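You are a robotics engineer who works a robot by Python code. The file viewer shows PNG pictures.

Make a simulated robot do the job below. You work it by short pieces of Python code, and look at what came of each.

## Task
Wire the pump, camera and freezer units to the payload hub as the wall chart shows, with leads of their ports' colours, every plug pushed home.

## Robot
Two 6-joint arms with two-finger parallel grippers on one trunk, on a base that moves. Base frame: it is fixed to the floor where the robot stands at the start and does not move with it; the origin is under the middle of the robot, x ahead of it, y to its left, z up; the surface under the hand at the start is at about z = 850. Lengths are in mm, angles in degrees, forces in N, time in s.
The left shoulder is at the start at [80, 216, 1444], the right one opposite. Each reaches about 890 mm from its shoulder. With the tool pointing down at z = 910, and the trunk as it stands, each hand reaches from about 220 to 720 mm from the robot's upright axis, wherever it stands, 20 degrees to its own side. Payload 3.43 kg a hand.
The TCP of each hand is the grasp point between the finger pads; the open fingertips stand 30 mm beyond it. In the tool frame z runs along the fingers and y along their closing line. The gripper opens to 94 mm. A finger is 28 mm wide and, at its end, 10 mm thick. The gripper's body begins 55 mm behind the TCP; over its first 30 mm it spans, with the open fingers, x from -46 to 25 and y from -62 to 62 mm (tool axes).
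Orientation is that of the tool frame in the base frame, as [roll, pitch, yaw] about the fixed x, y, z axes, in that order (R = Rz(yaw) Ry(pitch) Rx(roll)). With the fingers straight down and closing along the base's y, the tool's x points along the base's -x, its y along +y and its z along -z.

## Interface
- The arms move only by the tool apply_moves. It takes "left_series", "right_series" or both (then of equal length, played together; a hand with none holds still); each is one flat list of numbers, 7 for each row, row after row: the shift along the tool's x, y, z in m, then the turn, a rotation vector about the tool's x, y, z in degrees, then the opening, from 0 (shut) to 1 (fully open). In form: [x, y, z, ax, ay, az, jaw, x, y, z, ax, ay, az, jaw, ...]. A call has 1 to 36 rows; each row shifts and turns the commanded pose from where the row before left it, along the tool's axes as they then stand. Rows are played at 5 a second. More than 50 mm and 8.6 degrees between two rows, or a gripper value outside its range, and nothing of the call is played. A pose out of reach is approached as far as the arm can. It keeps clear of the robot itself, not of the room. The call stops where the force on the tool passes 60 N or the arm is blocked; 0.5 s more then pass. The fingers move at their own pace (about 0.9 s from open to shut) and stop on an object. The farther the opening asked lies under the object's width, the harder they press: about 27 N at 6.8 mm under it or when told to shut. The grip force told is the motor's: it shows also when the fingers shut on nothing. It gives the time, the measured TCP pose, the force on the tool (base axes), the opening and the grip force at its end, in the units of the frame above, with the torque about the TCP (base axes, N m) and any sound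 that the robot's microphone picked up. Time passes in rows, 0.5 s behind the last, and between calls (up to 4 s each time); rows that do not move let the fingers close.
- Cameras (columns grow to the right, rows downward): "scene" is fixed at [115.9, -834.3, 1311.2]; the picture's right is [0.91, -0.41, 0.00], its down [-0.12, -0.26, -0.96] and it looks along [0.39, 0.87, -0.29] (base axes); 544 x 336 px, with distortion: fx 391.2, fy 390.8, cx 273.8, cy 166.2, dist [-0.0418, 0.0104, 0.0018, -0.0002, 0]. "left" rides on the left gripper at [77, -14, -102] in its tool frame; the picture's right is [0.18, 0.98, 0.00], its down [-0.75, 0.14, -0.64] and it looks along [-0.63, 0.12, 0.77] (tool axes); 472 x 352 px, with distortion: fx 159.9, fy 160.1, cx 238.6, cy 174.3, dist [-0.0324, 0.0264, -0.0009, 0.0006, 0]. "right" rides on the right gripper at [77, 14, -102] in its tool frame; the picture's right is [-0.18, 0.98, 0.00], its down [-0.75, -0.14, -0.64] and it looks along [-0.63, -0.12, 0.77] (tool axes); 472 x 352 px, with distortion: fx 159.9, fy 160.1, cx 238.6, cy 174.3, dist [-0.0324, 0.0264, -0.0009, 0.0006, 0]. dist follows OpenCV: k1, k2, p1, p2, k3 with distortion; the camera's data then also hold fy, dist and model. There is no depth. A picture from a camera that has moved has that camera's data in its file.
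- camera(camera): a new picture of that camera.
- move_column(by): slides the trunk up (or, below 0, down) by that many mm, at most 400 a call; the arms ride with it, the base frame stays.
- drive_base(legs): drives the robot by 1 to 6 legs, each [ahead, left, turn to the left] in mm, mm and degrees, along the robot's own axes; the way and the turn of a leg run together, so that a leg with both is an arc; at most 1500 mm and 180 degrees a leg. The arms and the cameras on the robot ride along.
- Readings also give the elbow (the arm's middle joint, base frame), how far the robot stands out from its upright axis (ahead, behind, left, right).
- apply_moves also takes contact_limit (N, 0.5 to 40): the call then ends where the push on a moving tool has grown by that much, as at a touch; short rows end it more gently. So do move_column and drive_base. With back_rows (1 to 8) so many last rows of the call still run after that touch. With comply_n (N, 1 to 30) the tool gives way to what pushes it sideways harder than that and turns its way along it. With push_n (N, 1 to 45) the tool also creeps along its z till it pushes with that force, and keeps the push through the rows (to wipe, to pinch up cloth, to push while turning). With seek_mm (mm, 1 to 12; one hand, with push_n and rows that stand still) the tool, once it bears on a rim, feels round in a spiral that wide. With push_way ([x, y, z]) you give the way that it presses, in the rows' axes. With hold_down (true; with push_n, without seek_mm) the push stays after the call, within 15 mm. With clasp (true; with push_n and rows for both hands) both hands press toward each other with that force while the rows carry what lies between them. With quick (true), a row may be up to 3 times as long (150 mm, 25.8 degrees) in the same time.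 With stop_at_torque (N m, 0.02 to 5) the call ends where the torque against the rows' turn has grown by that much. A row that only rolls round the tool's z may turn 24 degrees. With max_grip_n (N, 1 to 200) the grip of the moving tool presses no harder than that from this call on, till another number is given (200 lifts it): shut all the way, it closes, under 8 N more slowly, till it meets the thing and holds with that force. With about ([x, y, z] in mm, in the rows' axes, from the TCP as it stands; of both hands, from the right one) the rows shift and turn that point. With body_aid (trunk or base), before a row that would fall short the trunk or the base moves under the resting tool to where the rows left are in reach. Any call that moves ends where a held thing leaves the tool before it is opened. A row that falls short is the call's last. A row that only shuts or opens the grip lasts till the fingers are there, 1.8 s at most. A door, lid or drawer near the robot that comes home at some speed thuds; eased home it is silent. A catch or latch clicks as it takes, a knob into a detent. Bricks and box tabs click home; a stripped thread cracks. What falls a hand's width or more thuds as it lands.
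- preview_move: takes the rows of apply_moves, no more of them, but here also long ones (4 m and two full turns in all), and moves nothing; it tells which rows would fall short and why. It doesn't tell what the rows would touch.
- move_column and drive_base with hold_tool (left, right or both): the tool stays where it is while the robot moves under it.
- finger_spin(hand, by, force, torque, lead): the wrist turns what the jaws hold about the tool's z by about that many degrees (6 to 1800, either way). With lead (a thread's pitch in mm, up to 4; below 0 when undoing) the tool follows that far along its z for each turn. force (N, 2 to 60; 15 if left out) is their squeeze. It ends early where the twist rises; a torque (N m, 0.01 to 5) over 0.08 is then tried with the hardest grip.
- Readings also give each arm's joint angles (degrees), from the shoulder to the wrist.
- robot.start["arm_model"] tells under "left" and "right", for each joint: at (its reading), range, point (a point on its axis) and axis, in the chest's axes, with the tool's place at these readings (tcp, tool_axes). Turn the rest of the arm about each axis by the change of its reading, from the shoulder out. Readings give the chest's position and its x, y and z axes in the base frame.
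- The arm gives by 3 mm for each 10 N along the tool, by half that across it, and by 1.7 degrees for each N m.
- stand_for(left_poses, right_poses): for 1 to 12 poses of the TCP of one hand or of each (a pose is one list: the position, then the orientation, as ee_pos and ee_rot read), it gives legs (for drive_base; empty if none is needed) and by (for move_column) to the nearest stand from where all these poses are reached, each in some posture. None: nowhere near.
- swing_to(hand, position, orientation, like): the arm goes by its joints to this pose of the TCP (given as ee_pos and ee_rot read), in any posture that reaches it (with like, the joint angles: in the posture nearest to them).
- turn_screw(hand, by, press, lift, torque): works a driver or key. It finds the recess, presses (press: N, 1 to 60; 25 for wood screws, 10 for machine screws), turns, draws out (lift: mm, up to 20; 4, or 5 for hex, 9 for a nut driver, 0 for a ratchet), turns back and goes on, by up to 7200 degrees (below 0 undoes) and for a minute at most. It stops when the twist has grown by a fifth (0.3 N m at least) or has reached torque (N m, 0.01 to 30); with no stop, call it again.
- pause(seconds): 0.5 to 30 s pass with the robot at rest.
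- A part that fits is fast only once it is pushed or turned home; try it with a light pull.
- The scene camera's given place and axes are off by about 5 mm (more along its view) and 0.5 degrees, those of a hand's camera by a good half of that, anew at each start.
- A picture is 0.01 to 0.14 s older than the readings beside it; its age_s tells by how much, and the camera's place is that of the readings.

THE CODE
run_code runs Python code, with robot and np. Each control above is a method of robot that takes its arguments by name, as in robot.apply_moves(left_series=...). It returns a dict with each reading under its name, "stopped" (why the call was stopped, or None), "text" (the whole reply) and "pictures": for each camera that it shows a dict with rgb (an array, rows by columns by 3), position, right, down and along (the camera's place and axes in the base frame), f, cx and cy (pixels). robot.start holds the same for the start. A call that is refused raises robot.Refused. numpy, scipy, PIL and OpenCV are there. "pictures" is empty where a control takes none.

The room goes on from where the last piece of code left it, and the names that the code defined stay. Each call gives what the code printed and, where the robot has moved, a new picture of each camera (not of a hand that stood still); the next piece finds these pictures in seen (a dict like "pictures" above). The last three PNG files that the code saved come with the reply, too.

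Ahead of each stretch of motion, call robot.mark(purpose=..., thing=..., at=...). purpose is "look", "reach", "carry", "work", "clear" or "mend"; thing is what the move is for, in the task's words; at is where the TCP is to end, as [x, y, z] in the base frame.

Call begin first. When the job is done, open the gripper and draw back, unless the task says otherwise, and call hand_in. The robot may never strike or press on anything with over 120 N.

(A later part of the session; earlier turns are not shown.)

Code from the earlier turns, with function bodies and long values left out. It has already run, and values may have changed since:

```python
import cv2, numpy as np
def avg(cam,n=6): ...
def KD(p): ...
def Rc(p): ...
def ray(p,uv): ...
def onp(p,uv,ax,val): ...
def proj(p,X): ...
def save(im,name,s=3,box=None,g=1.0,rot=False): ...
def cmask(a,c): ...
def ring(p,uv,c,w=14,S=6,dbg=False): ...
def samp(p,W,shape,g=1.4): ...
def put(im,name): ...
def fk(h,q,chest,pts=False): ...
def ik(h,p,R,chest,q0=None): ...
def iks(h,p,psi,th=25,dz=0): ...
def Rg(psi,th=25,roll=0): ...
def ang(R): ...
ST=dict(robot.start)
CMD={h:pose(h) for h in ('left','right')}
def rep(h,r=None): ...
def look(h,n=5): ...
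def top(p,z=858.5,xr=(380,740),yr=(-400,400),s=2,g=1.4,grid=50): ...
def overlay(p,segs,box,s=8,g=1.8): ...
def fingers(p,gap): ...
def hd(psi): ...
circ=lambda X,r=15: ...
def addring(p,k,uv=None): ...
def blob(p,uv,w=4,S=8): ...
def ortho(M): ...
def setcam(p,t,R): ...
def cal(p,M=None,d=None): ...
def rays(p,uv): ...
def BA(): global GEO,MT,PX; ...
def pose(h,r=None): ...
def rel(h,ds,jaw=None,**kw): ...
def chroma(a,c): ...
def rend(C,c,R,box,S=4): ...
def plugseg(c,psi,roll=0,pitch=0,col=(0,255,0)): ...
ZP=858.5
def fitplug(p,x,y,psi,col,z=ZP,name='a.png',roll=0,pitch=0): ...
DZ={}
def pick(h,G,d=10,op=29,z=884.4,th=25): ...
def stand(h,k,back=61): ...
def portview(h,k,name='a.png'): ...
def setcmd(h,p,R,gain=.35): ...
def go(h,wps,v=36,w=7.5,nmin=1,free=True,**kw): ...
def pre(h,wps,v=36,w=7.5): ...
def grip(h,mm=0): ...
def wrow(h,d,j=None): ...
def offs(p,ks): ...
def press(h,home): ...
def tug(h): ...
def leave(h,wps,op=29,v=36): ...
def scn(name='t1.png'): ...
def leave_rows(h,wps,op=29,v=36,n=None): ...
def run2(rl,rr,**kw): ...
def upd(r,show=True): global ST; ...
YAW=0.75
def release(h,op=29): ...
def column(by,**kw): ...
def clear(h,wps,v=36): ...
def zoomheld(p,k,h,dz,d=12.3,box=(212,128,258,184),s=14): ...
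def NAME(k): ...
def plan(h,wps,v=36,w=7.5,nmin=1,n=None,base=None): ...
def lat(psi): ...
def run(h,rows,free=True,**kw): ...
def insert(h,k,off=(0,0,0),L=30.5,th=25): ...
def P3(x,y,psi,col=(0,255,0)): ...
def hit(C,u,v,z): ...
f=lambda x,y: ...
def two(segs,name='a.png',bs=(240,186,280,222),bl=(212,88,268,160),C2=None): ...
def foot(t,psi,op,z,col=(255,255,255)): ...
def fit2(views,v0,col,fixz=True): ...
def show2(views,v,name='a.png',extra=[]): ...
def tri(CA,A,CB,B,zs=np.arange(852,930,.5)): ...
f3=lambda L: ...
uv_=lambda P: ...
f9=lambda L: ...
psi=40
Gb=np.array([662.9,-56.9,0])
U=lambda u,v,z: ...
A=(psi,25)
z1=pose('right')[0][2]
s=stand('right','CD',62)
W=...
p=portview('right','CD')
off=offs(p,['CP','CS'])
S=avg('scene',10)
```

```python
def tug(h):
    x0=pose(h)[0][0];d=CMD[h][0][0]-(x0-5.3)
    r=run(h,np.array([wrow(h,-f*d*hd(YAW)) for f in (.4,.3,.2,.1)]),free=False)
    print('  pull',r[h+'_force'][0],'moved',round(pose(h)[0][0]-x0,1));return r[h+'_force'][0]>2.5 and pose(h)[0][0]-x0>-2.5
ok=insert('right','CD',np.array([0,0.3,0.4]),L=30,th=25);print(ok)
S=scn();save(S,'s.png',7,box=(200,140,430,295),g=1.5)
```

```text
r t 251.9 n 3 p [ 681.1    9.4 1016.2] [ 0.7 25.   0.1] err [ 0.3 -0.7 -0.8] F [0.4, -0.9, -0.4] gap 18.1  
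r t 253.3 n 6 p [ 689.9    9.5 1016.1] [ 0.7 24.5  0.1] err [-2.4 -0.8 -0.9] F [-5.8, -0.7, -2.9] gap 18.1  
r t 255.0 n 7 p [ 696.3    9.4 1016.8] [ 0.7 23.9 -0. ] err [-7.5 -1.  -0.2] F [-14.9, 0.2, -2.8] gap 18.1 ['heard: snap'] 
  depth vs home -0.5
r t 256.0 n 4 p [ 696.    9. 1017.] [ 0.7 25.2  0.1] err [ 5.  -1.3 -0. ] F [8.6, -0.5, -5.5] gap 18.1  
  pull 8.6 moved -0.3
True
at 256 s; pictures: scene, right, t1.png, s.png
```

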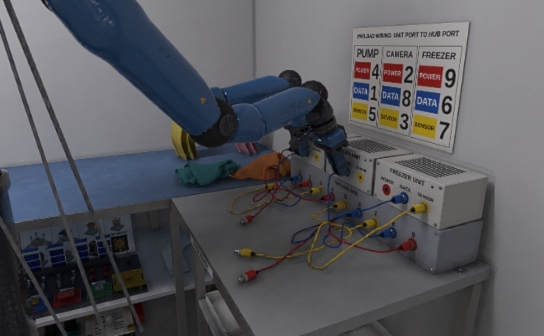

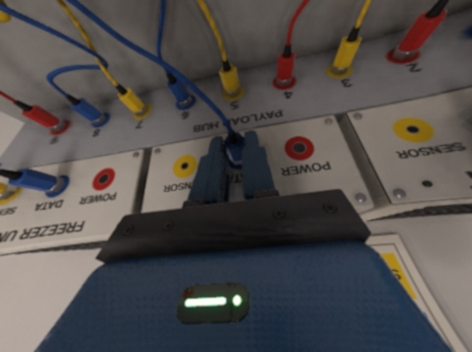

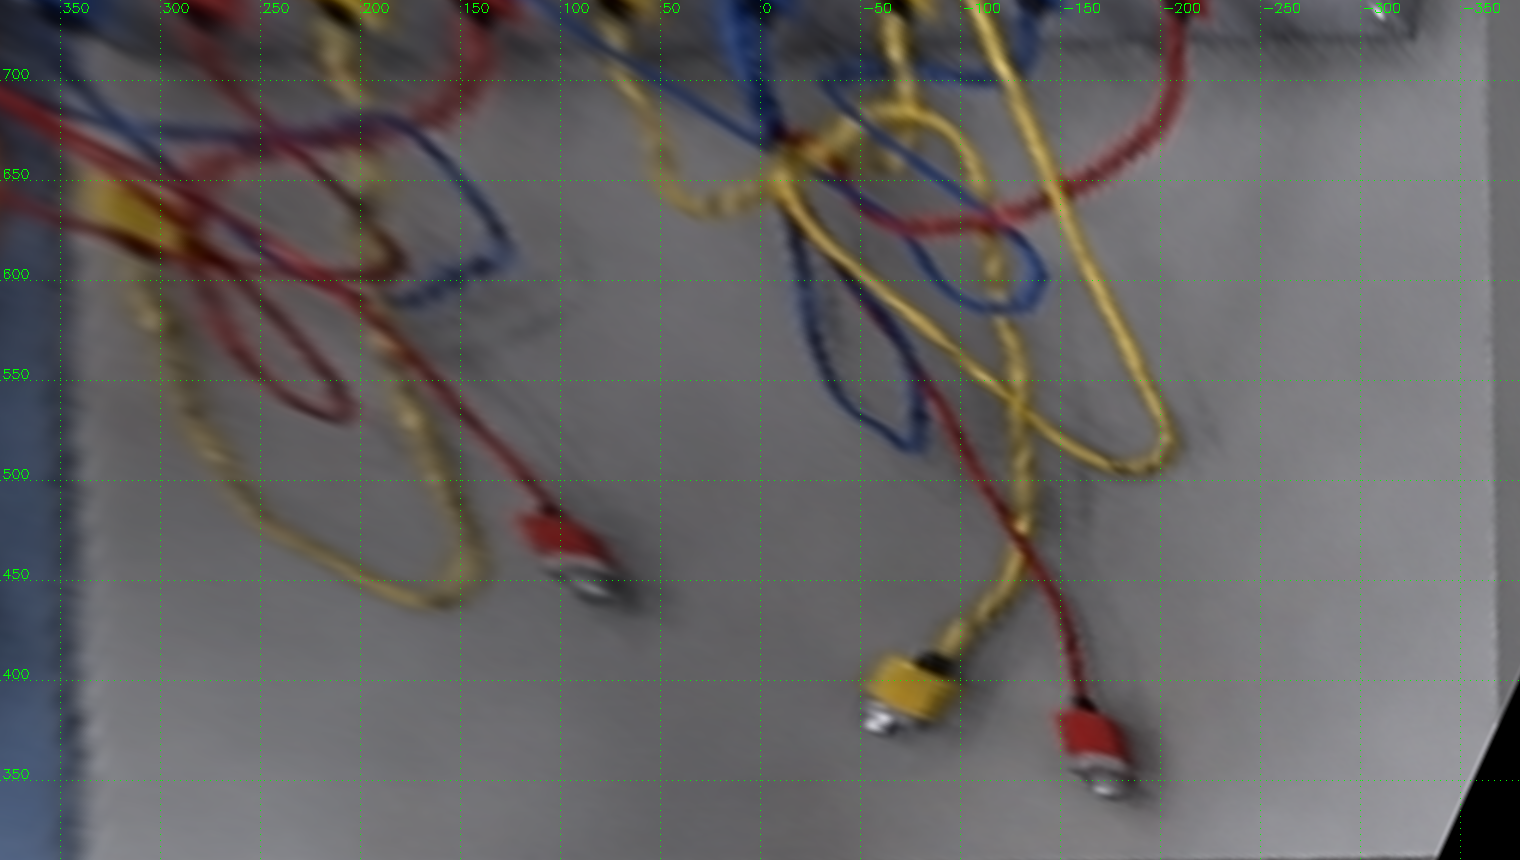

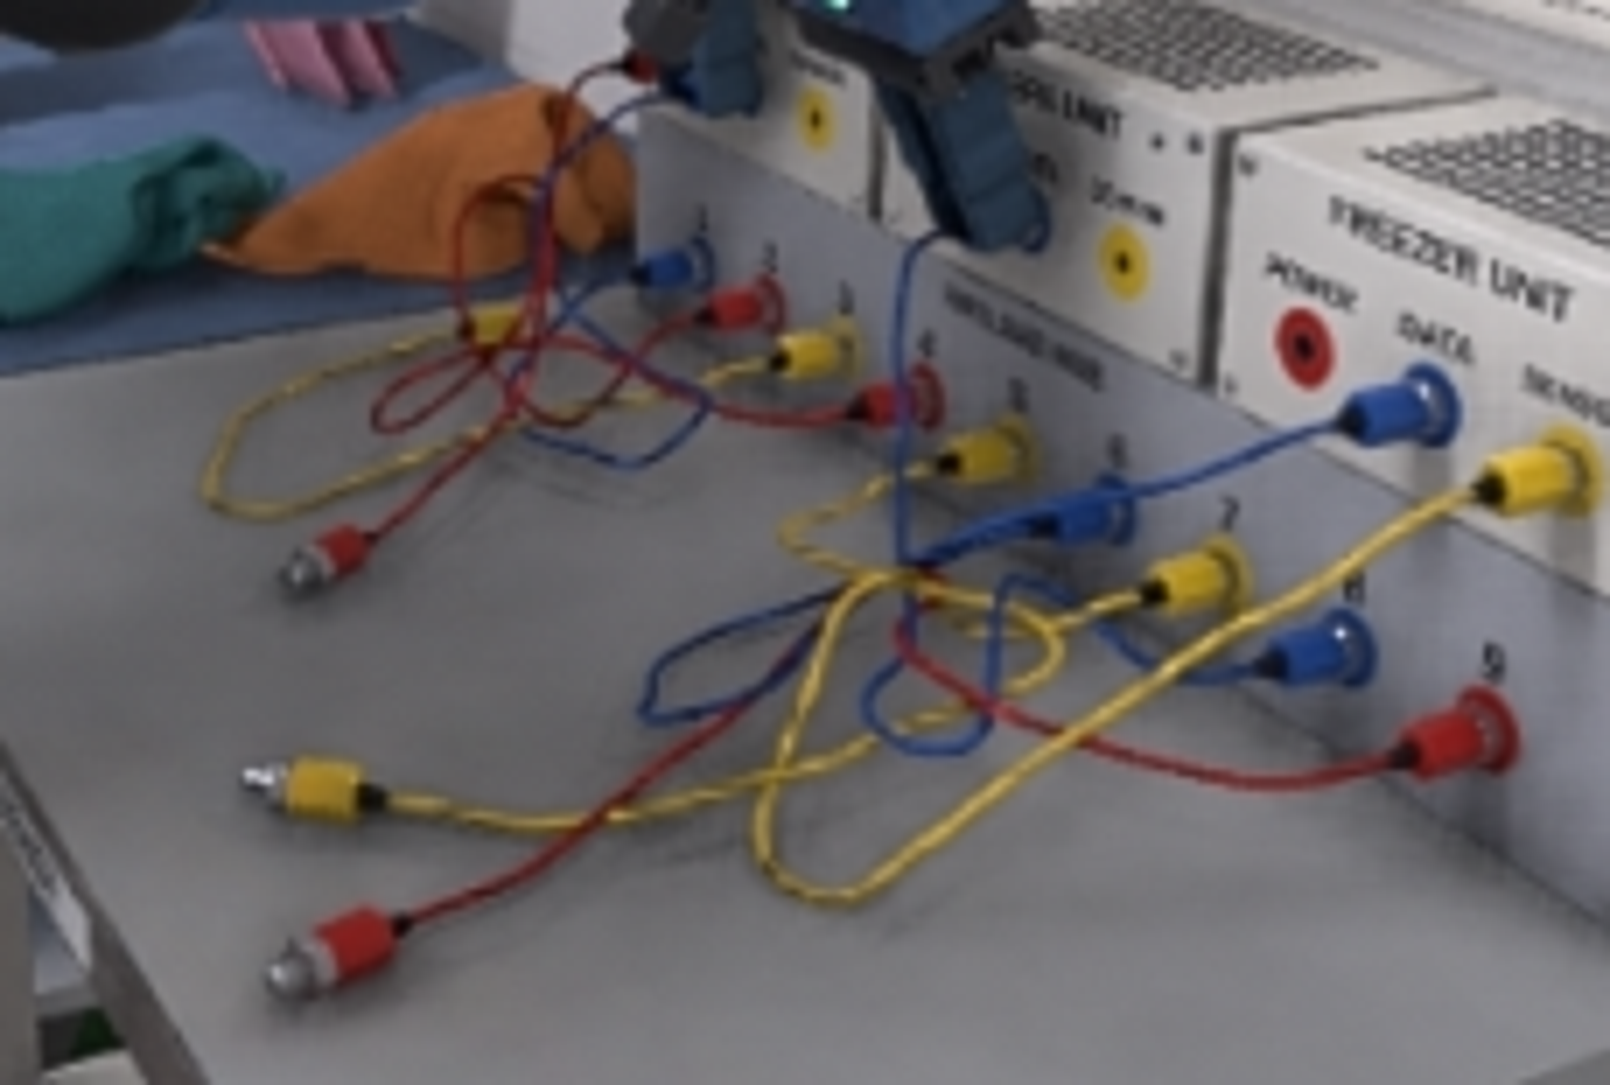

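```python
ch=np.array(ST['chest position']);print(ch)
def T(h,p,a,dz=0,q0=None):
    q,e=ik(h,np.array(p,float),Rg(*a),ch+[0,0,dz],q0);print(h[0],np.round(p),a,dz,q.round(),round(e,1));return q
for th in (15,25,32):
    for ro in (0,15,-15):
        T('right',stand('right','PS',24),(YAW,th,ro))
for dz in(-40,-80):T('right',stand('right','PS',24),(YAW,30,0),dz)
for th in (5,12,20):
    q=T('right',(380,-162,884),(-158,th,0),q0=[0,10,85,0,-100,160]);T('right',(380,-162,920),(-158,th,0),q0=q)
for th in (5,15,25):
    T('left',(403,-81,884),(135,th,0),q0=[-40,10,85,0,-100,165]);T('left',(403,-81,884),(-210,th,0),q0=[-40,10,85,0,-100,-165])
for th in (12,25):T('left',stand('left','CS',24),(YAW,th,0));T('left',stand('left','CP',24),(YAW,th,0));T('right',stand('right','CP',24),(YAW,th,0))
```

```text
[   3.8   -0.6 1443.8]
r [ 701.  170. 1016.] (0.75, 15, 0) 0 [-34.  65.  12.  -9. -60.  36.] 28.3
r [ 701.  170. 1016.] (0.75, 15, 15) 0 [-31.  64.  12.   6. -54.  29.] 11.0
r [ 701.  170. 1016.] (0.75, 15, -15) 0 [-37.  65.  12. -21. -65.  40.] 49.5
r [ 701.  170. 1016.] (0.75, 25, 0) 0 [-36.  63.  12. -17. -54.  42.] 11.9
r [ 701.  170. 1016.] (0.75, 25, 15) 0 [-32.  55.  29.  -2. -55.  36.] 0.0
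r [ 701.  170. 1016.] (0.75, 25, -15) 0 [-39.  63.  12. -29. -61.  44.] 33.5
r [ 701.  170. 1016.] (0.75, 32, 0) 0 [-37.  62.  12. -24. -50.  48.] 2.2
r [ 701.  170. 1016.] (0.75, 32, 15) 0 [-34.  49.  39.  -7. -54.  40.] 0.0
r [ 701.  170. 1016.] (0.75, 32, -15) 0 [-40.  62.  12. -35. -57.  48.] 23.6
r [ 701.  170. 1016.] (0.75, 30, 0) -40 [-37.  58.  30. -19. -64.  41.] 0.0
r [ 701.  170. 1016.] (0.75, 30, 0) -80 [-37.  57.  40. -18. -72.  38.] 0.0
r [ 380 -162  884] (-158, 5, 0) 0 [ -11.   -6.  104.   -1. -103.  169.] 0.0
r [ 380 -162  920] (-158, 5, 0) 0 [ -11.   -5.  110.   -1. -110.  169.] 0.0
r [ 380 -162  884] (-158, 12, 0) 0 [ -12.   -2.   99.   -2. -109.  169.] 0.0
r [ 380 -162  920] (-158, 12, 0) 0 [ -12.   -2.  106.   -2. -115.  169.] 2.1
r [ 380 -162  884] (-158, 20, 0) 0 [ -13.    2.   93.   -4. -115.  170.] 0.6
r [ 380 -162  920] (-158, 20, 0) 0 [ -13.   -0.  101.   -4. -115.  169.] 23.7
l [403 -81 884] (135, 5, 0) 0 [-41.  16.  78.   1. -99. 172.] 18.1
l [403 -81 884] (-210, 5, 0) 0 [ -42.   16.   78.    1.  -98. -168.] 0.0
l [403 -81 884] (135, 15, 0) 0 [ -42.   22.   67.    0. -104.  172.] 19.0
l [403 -81 884] (-210, 15, 0) 0 [ -41.   22.   67.    3. -104. -168.] 0.0
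l [403 -81 884] (135, 25, 0) 0 [ -42.   30.   53.   -1. -108.  172.] 19.7
l [403 -81 884] (-210, 25, 0) 0 [ -41.   29.   53.    5. -107. -169.] 0.0
l [ 704.  -50. 1015.] (0.75, 12, 0) 0 [-25.  56.  30.  -5. -76.  26.] 0.0
l [ 702.   70. 1015.] (0.75, 12, 0) 0 [-14.  43.  56.  -3. -87.  15.] 0.0
r [ 702.   70. 1016.] (0.75, 12, 0) 0 [-26.  61.  21.  -5. -71.  27.] 0.0
l [ 704.  -50. 1015.] (0.75, 25, 0) 0 [-27.  44.  52. -12. -73.  28.] 0.0
l [ 702.   70. 1015.] (0.75, 25, 0) 0 [-15.  34.  69.  -7. -79.  16.] 0.0
r [ 702.   70. 1016.] (0.75, 25, 0) 0 [-28.  45.  49. -12. -72.  29.] 0.0
at 256 s; pictures: none, as the robot has not moved
```

```python
W=[((678,10,1046),(0.75,24),29),((610,-30,1045),(-20,12),None),((500,-100,1010),(-85,5),None),((410,-150,955),(-145,5),None),((379,-161,918),(-159,7),None)]
clear('right',W);pre('right',W)
robot.mark(purpose='reach',thing='free red plug of the hub 9 lead',at=[376,-163,884])
leave('right',W)
p=look('right',8);G=fitplug(p,370,-165,-163,'r');save(p,'l.png',3,g=1.3);print(ST['right_joints'] if 'right_joints' in ST else [k for k in ST])
```

```text
clear face 55 table 120 rows 27
27 right hand would fall short: row 12, 13, 15, 17 (row 12: joint 5 at its end (1 is at the shoulder); short by 7.0 mm and 3.0 degrees; another posture of the arm reaches the last pose; with body_aid the robot looks for a place from which the rows are in reach)
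r t 259.4 n 29 p [ 536.6  -78.1 1025.7] [-61.7   6.2   0.3] err [157.6  82.9 107.7] F [-0.3, 0.7, -0.8] gap 29.4  
plug [ 371.8 -162.4 -164. ] 0.0264
['stopped', 'text', 'time', 'left_ee_pos', 'left_ee_rot', 'left_force', 'left_moment', 'left_finger_gap', 'left_finger_force', 'left_joint angles', 'left_elbow', 'right_ee_pos', 'right_ee_rot', 'right_force', 'right_moment', 'right_finger_gap', 'right_finger_force', 'right_joint angles', 'right_elbow', 'trunk travel left (down, up)', 'robot x, y, heading', 'stands out', 'chest position', 'chest axes', 'pictures', 'arm_model', "left joints allow a turn about the tool's z of", 'stopped in row 6 (left hand)', 'left_mean force', 'right_mean force', 'stopped in row 9 (left hand)', 'heard', "right joints allow a turn about the tool's z of", 'stopped in row 5 (right hand)', 'stopped in row 9 (right hand)', 'right hand out of reach, approached as far as the arm can']
at 259 s; pictures: scene, right, a.png, l.png
```

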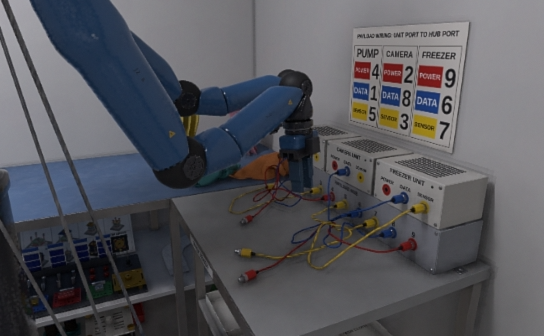

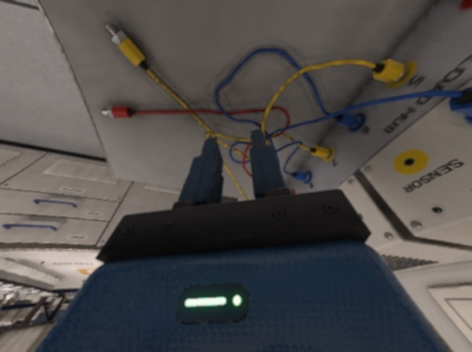

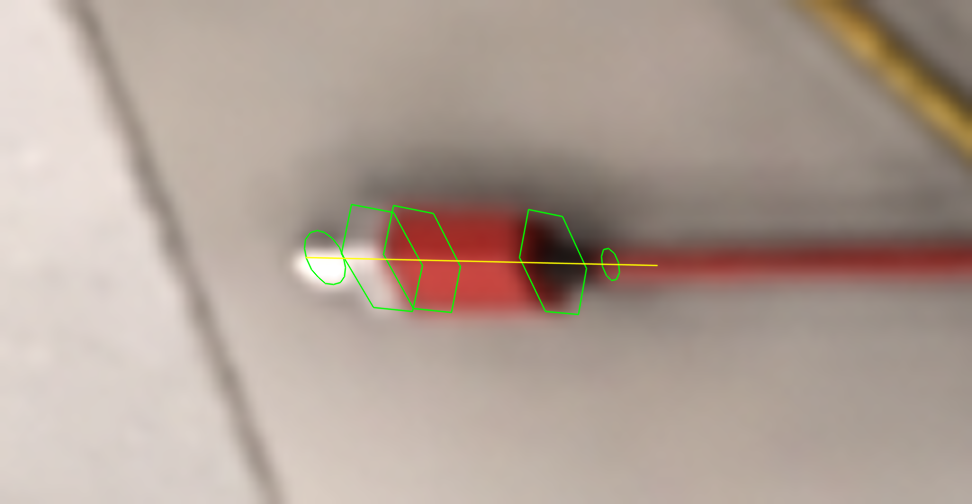

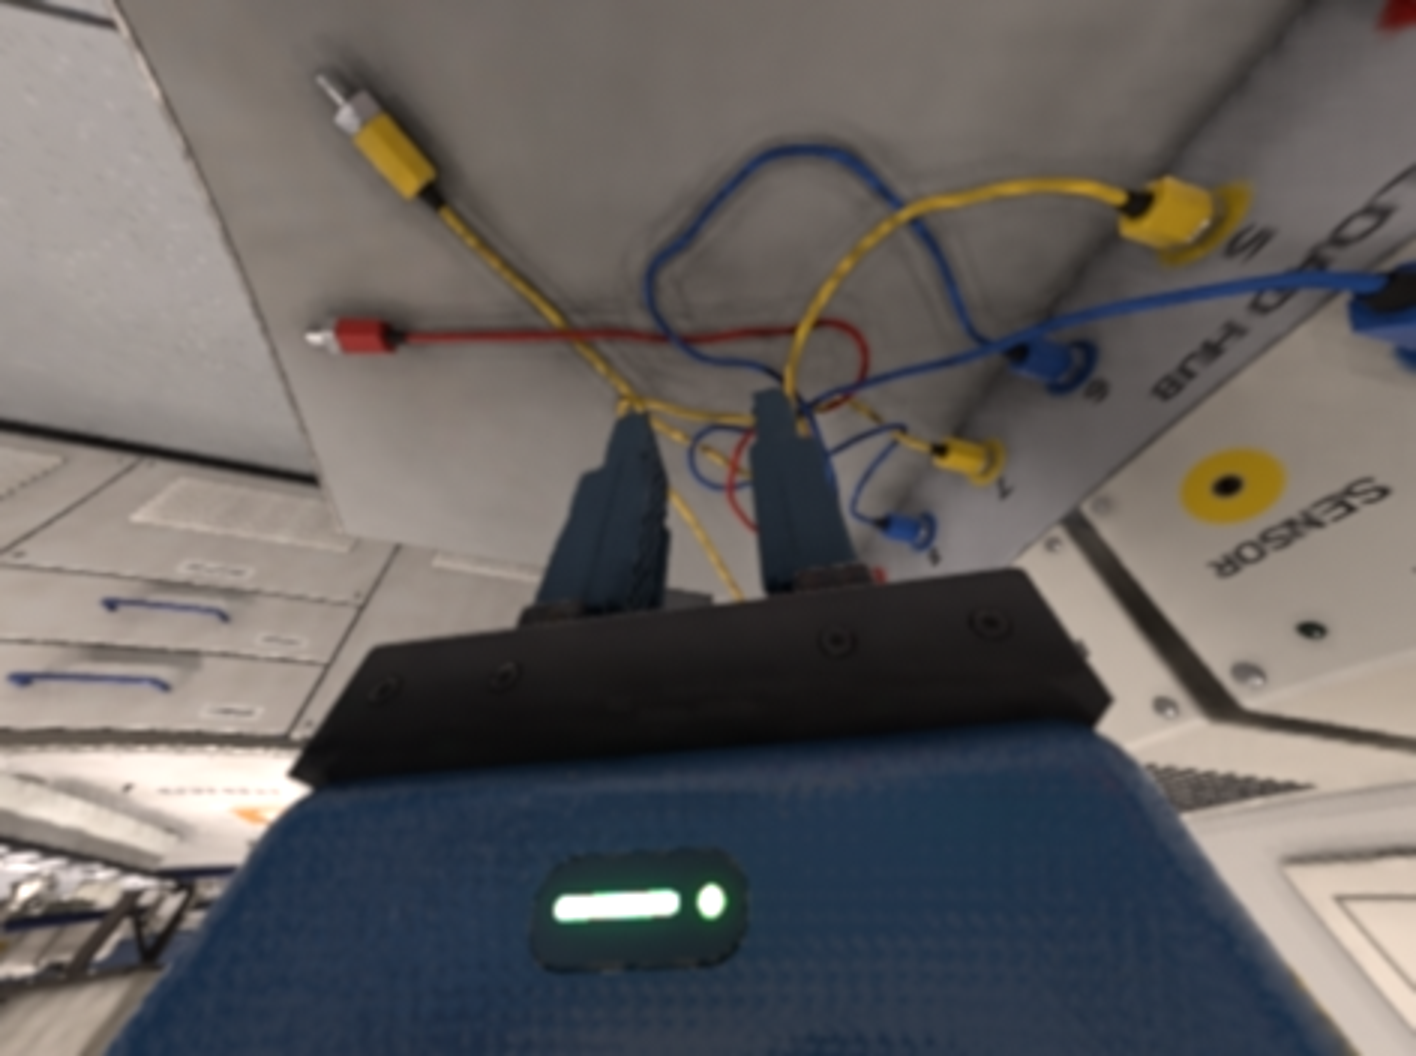

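```python
print(ST['text'][:700]); CMD['right']=pose('right')
c=np.r_[G[:2],0]-3*hd(-160)
W=[((500,-100,985),(-80,3),None),((430,-140,945),(-130,3),None),((c[0]+3,c[1]+1,916),(-160,7),None)]
pre('right',W+[((c[0],c[1],883.5),(-160,8),None)])
q=None
for p_,a_,_ in W:q=T('right',p_,a_,q0=q)
```

```text
time: 259.4
left_ee_pos: [697.6, 231.3, 1016.1]
left_ee_rot: [-179.7, 12.2, -179.1]
left_force: [-1.0, -0.4, -0.5]
left_moment: [0.04, 0.02, -0.03]
left_finger_gap: 29.4
left_finger_force: 0.0
left_joint angles: [1.5, 39.0, 0.0, 63.5, 0.4, -90.4, -0.6]
left_elbow: [337.1, 223.1, 1186.8]
right_ee_pos: [535.9, -77.4, 1026.6]
right_ee_rot: [179.8, 6.1, 118.3]
right_force: [-0.3, 0.7, -0.8]
right_moment: [0.01, -0.03, -0.01]
right_finger_gap: 29.4
right_finger_force: 0.1
right_joint angles: [-19.4, 22.3, 0.0, 94.2, -6.7, -115.1, 78.2]
right_elbow: [242.5, -159.6, 1121.4]
right hand out of reach, approached as far as the arm can: row 14 (row 14: joint 5 at its end (1 is at the shoulder); short by
18 every row is in reach
r [ 500 -100  985] (-80, 3) 0 [ -17.   14.   98.   -3. -113.   96.] 0.0
r [ 430 -140  945] (-130, 3) 0 [ -13.    2.  106.   -2. -111.  143.] 0.0
r [ 378. -160.  916.] (-160, 7) 0 [ -11.   -5.  109.   -1. -111.  171.] 0.0
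at 259 s; pictures: scene
```

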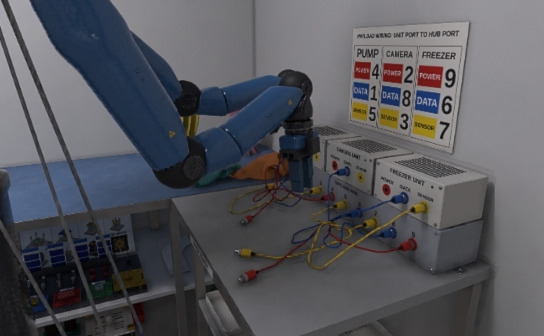

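```python
def okpre(h,wps,v=36):
    rows,Q=plan(h,wps,v,base=CMD[h]);r=robot.preview_move(**{h+'_series':[float(x) for x in rows[:36].ravel()]});print(len(rows),r['text'][:300]);return 'every row is in reach' in r['text']
go('right',W)
p=look('right',8);G=fitplug(p,*G,'r');print(ST['right_joint angles'])
```

```text
r t 262.9 n 15 p [ 376.5 -159.9  915.6] [-159.8    6.9   -0.2] err [-1.1  0.5 -0.4] F [-0.3, -0.2, -0.2] gap 29.4  
plug [ 373.  -163.7 -163.3] 0.0219
[-11.3, -4.4, 0.0, 108.5, -0.9, -110.9, 170.8]
at 263 s; pictures: scene, right, a.png
```

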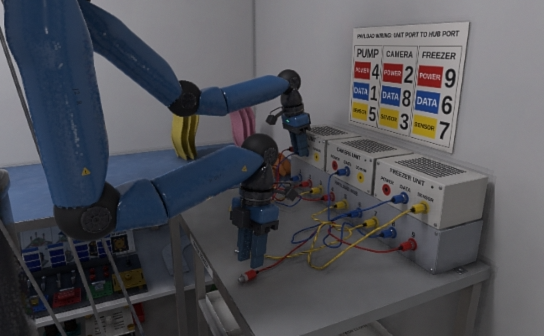

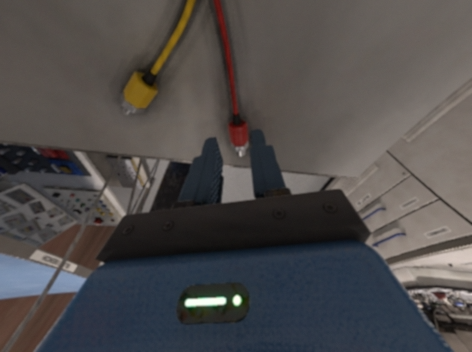

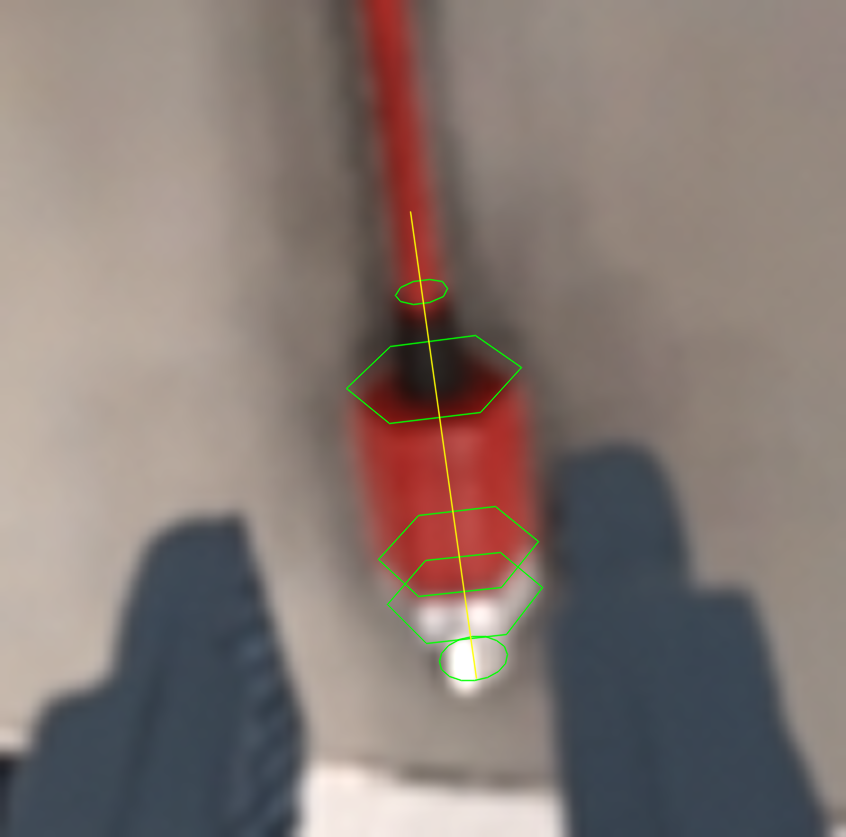

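```python
th=9;ok=pick('right',np.array([G[0],G[1],-160.0]),d=4,z=883.4,th=th);print(ok)
p=look('right');put(zoomheld(p,'FP','right',DZ['right'],d=6,box=(205,115,275,185),s=11),'b.png')
if ok:
    s=stand('right','FP',57)
    W=[((386,-160,912),(-155,6),None),((450,-163,950),(-112,2),None),((540,-160,995),(-55,6),None),((625,-152,1016),(-8,th),None),(s+[0,0,1],(YAW,th),None)]
    if clear('right',W) and okpre('right',W,v=30):
        robot.mark(purpose='carry',thing='red plug to the freezer power port',at=[float(x) for x in s])
        go('right',W,v=30)
        p=portview('right','FP');off=offs(p,['CS']);print(off);put(zoomheld(p,'FP','right',DZ['right'],d=6,box=(205,115,275,185),s=11),'b.png')
        S=avg('scene',10);S['hand']='scene';save(S,'s.png',7,box=(200,140,430,295),g=1.5)
```

```text
r t 264.1 n 4 p [ 376.3 -161.6  883. ] [-159.8    8.9   -0.3] err [-0.5  0.7 -0.4] F [-0.5, -0.3, 0.4] gap 29.4  
r t 264.8 n 1 p [ 377.1 -162.   882.5] [-159.9    9.1    0. ] err [ 0.4  0.1 -0.7] F [0.4, 0.0, 0.5] gap 18.5  
  dz 24.3
True
clear face 37 table 95 rows 23
24 every row is in reach
r t 270.0 n 24 p [ 672.4 -151.  1015.6] [ 0.5  8.8 -0.2] err [ 0.5 -0.8  1.2] F [0.7, -0.4, -0.4] gap 18.5  
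  ring CS [0.3, 0.52] 13.7
[0.  0.3 0.5]
at 270 s; pictures: scene, right, a.png, b.png, s.png
```

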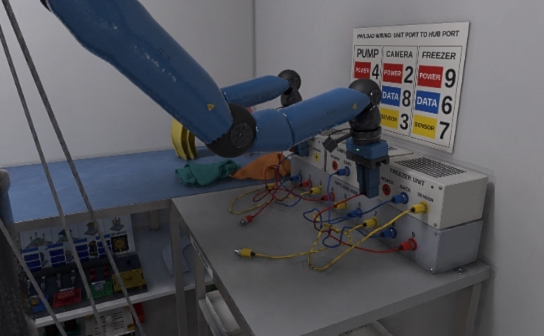

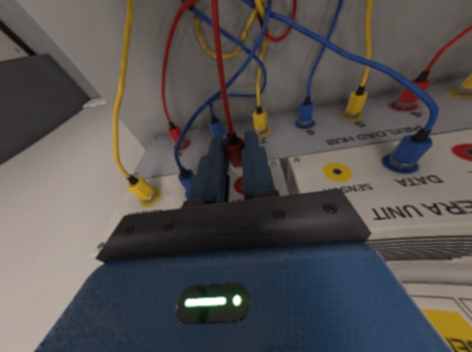

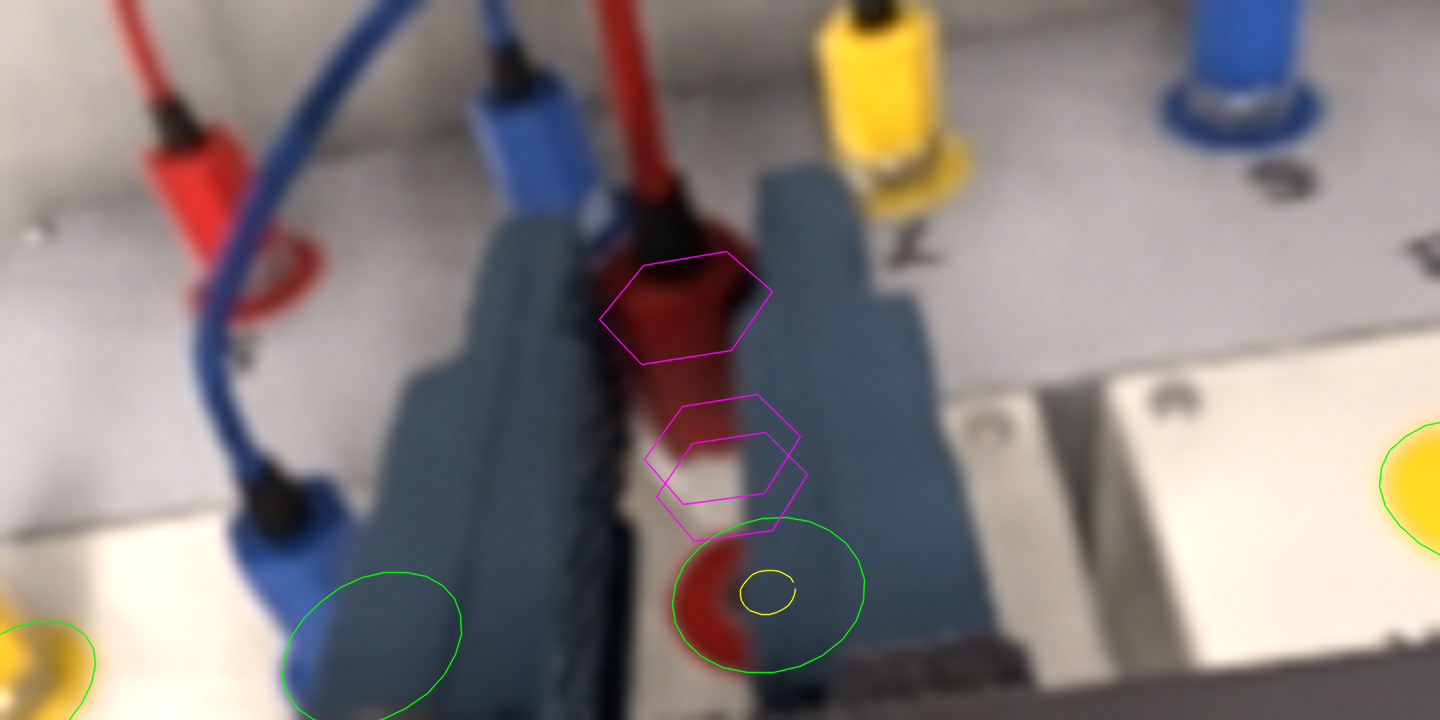

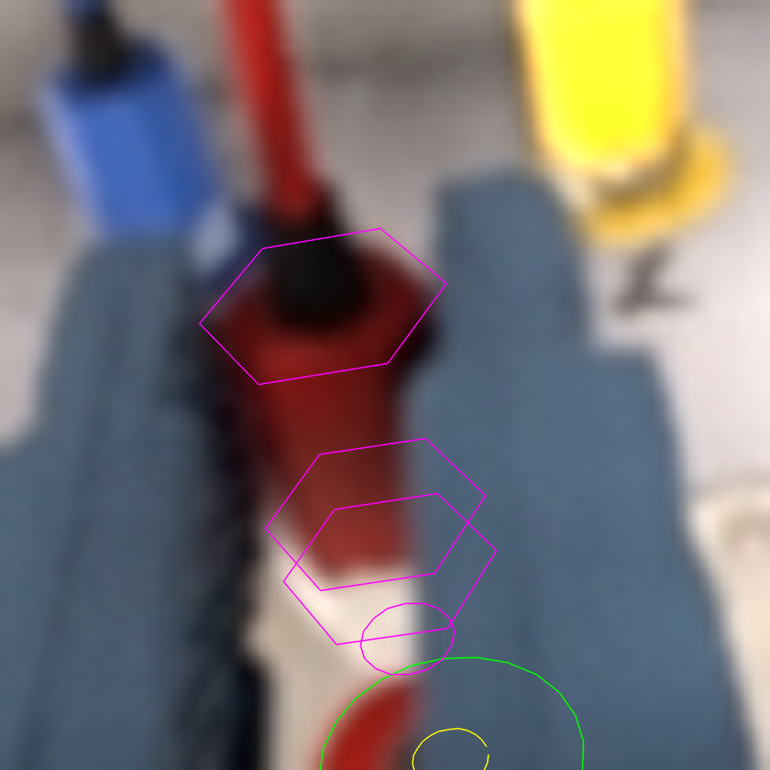

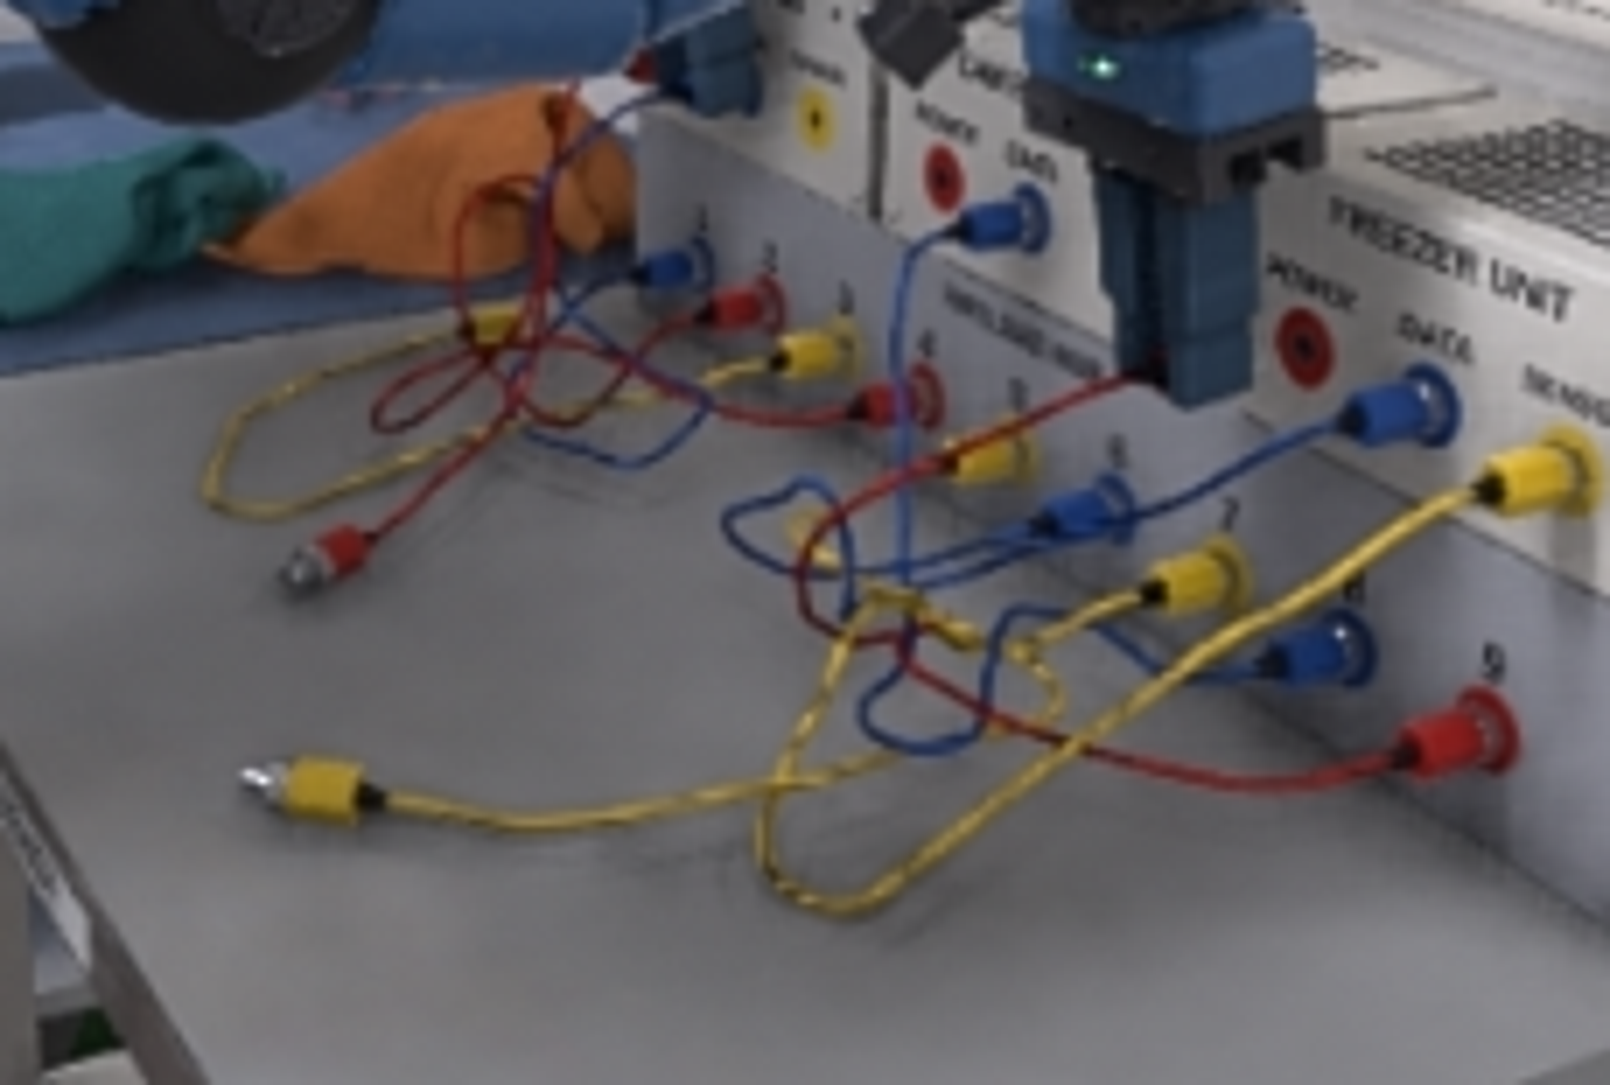

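```python
ok=insert('right','FP',np.array([0,0.2,0.4]),L=24.5,th=9);print(ok)
S=avg('scene',14);S['hand']='scene';vr=fit2([cal(S)],[468,97,861,-142,10,0],'r');show2([cal(S)],vr)
```

```text
r t 271.2 n 3 p [ 687.3 -149.2 1014.6] [ 1.   8.9 -0.2] err [-1.1  0.6 -0.3] F [-0.6, -0.1, -0.7] gap 18.5  
r t 272.8 n 6 p [ 698.3 -150.5 1013.7] [0.9 8.7 0.2] err [-1.6 -0.8 -1.2] F [-5.3, -0.6, 0.8] gap 18.5  
r t 274.5 n 7 p [ 704.3 -149.3 1014.1] [0.9 8.3 0.2] err [-7.1  0.2 -0.8] F [-15.7, -2.5, 4.1] gap 18.5 ['heard: snap'] 
  depth vs home -0.1
r t 275.6 n 4 p [ 703.6 -149.4 1014. ] [1.1 9.5 0.3] err [ 4.5  0.3 -0.9] F [6.9, 0.6, 2.3] gap 18.5  
  pull 6.9 moved -0.8
True
fit [ 465.9   85.4  864.7 -173.3   21.1   74.9] 0.0405
at 276 s; pictures: scene, right, a.png
```

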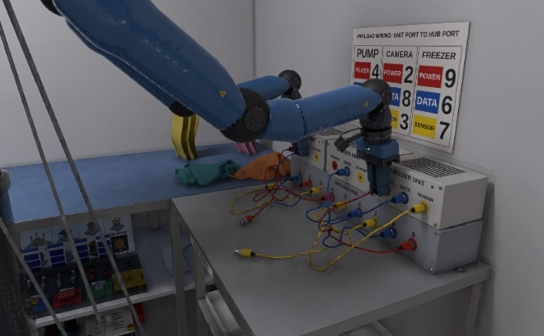

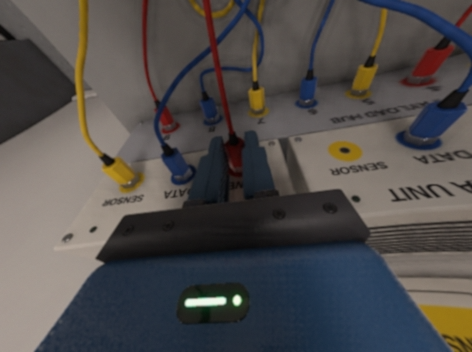

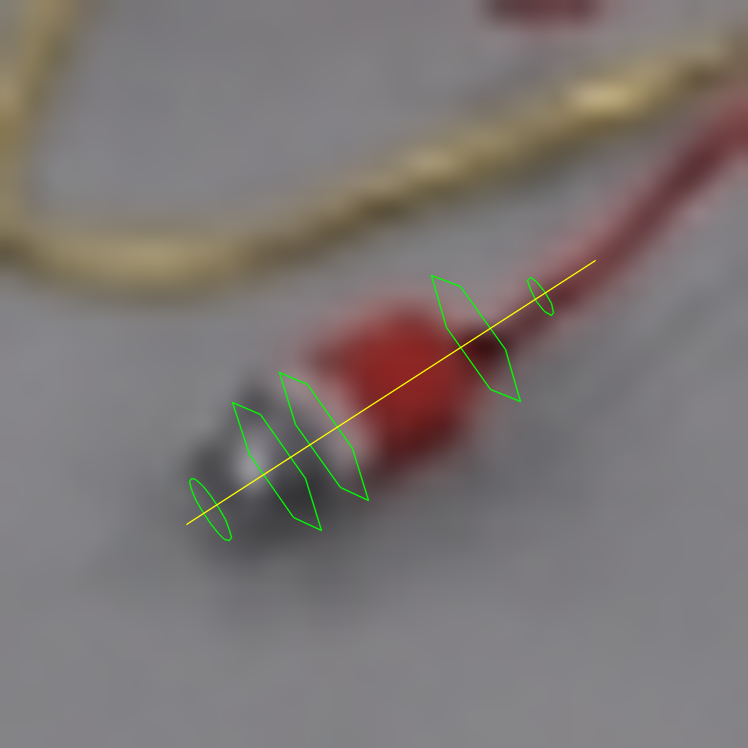

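```python
W=[((688,231,1050),(0.75,12),None),((625,205,1040),(-25,12),None),((535,145,985),(-90,3),None),((475,102,922),(-145,8),None)]
if clear('left',W) and okpre('left',W):
    robot.mark(purpose='clear',thing='red plug in the freezer power port',at=[float(x) for x in pose('right')[0]])
    release('right',29)
    robot.mark(purpose='reach',thing='free red plug of the hub 2 lead',at=[473,100,884])
    go('left',W)
    p=look('left',10);S=avg('scene',14);S['hand']='scene';V=[cal(S),cal(p)];save(p,'l.png',3,g=1.5)
    G=fitplug(p,470,97,-145,'r',name='b.png');vr=fit2(V,[G[0],G[1],860,G[2],6,0],'r');show2(V,vr)
```

```text
clear face 45 table 123 rows 26
26 every row is in reach
r t 276.8 n 2 p [ 704.5 -151.5 1013.8] [0.7 8.9 0.1] err [ 1.  -1.8 -1. ] F [0.0, 0.1, -0.9] gap 29.1  
l t 282.5 n 26 p [475.2 101.9 921.1] [-145.1    8.1    0.2] err [ 0.2 -0.1 -0.9] F [0.5, 0.2, 0.2] gap 29.4  
plug [ 469.8  100.7 -151.9] 0.0279
fit [ 468.5   99.9  857.4 -152.5   -1.7  -11.4] 0.064
at 282 s; pictures: scene, right, left, l.png, b.png, a.png
```

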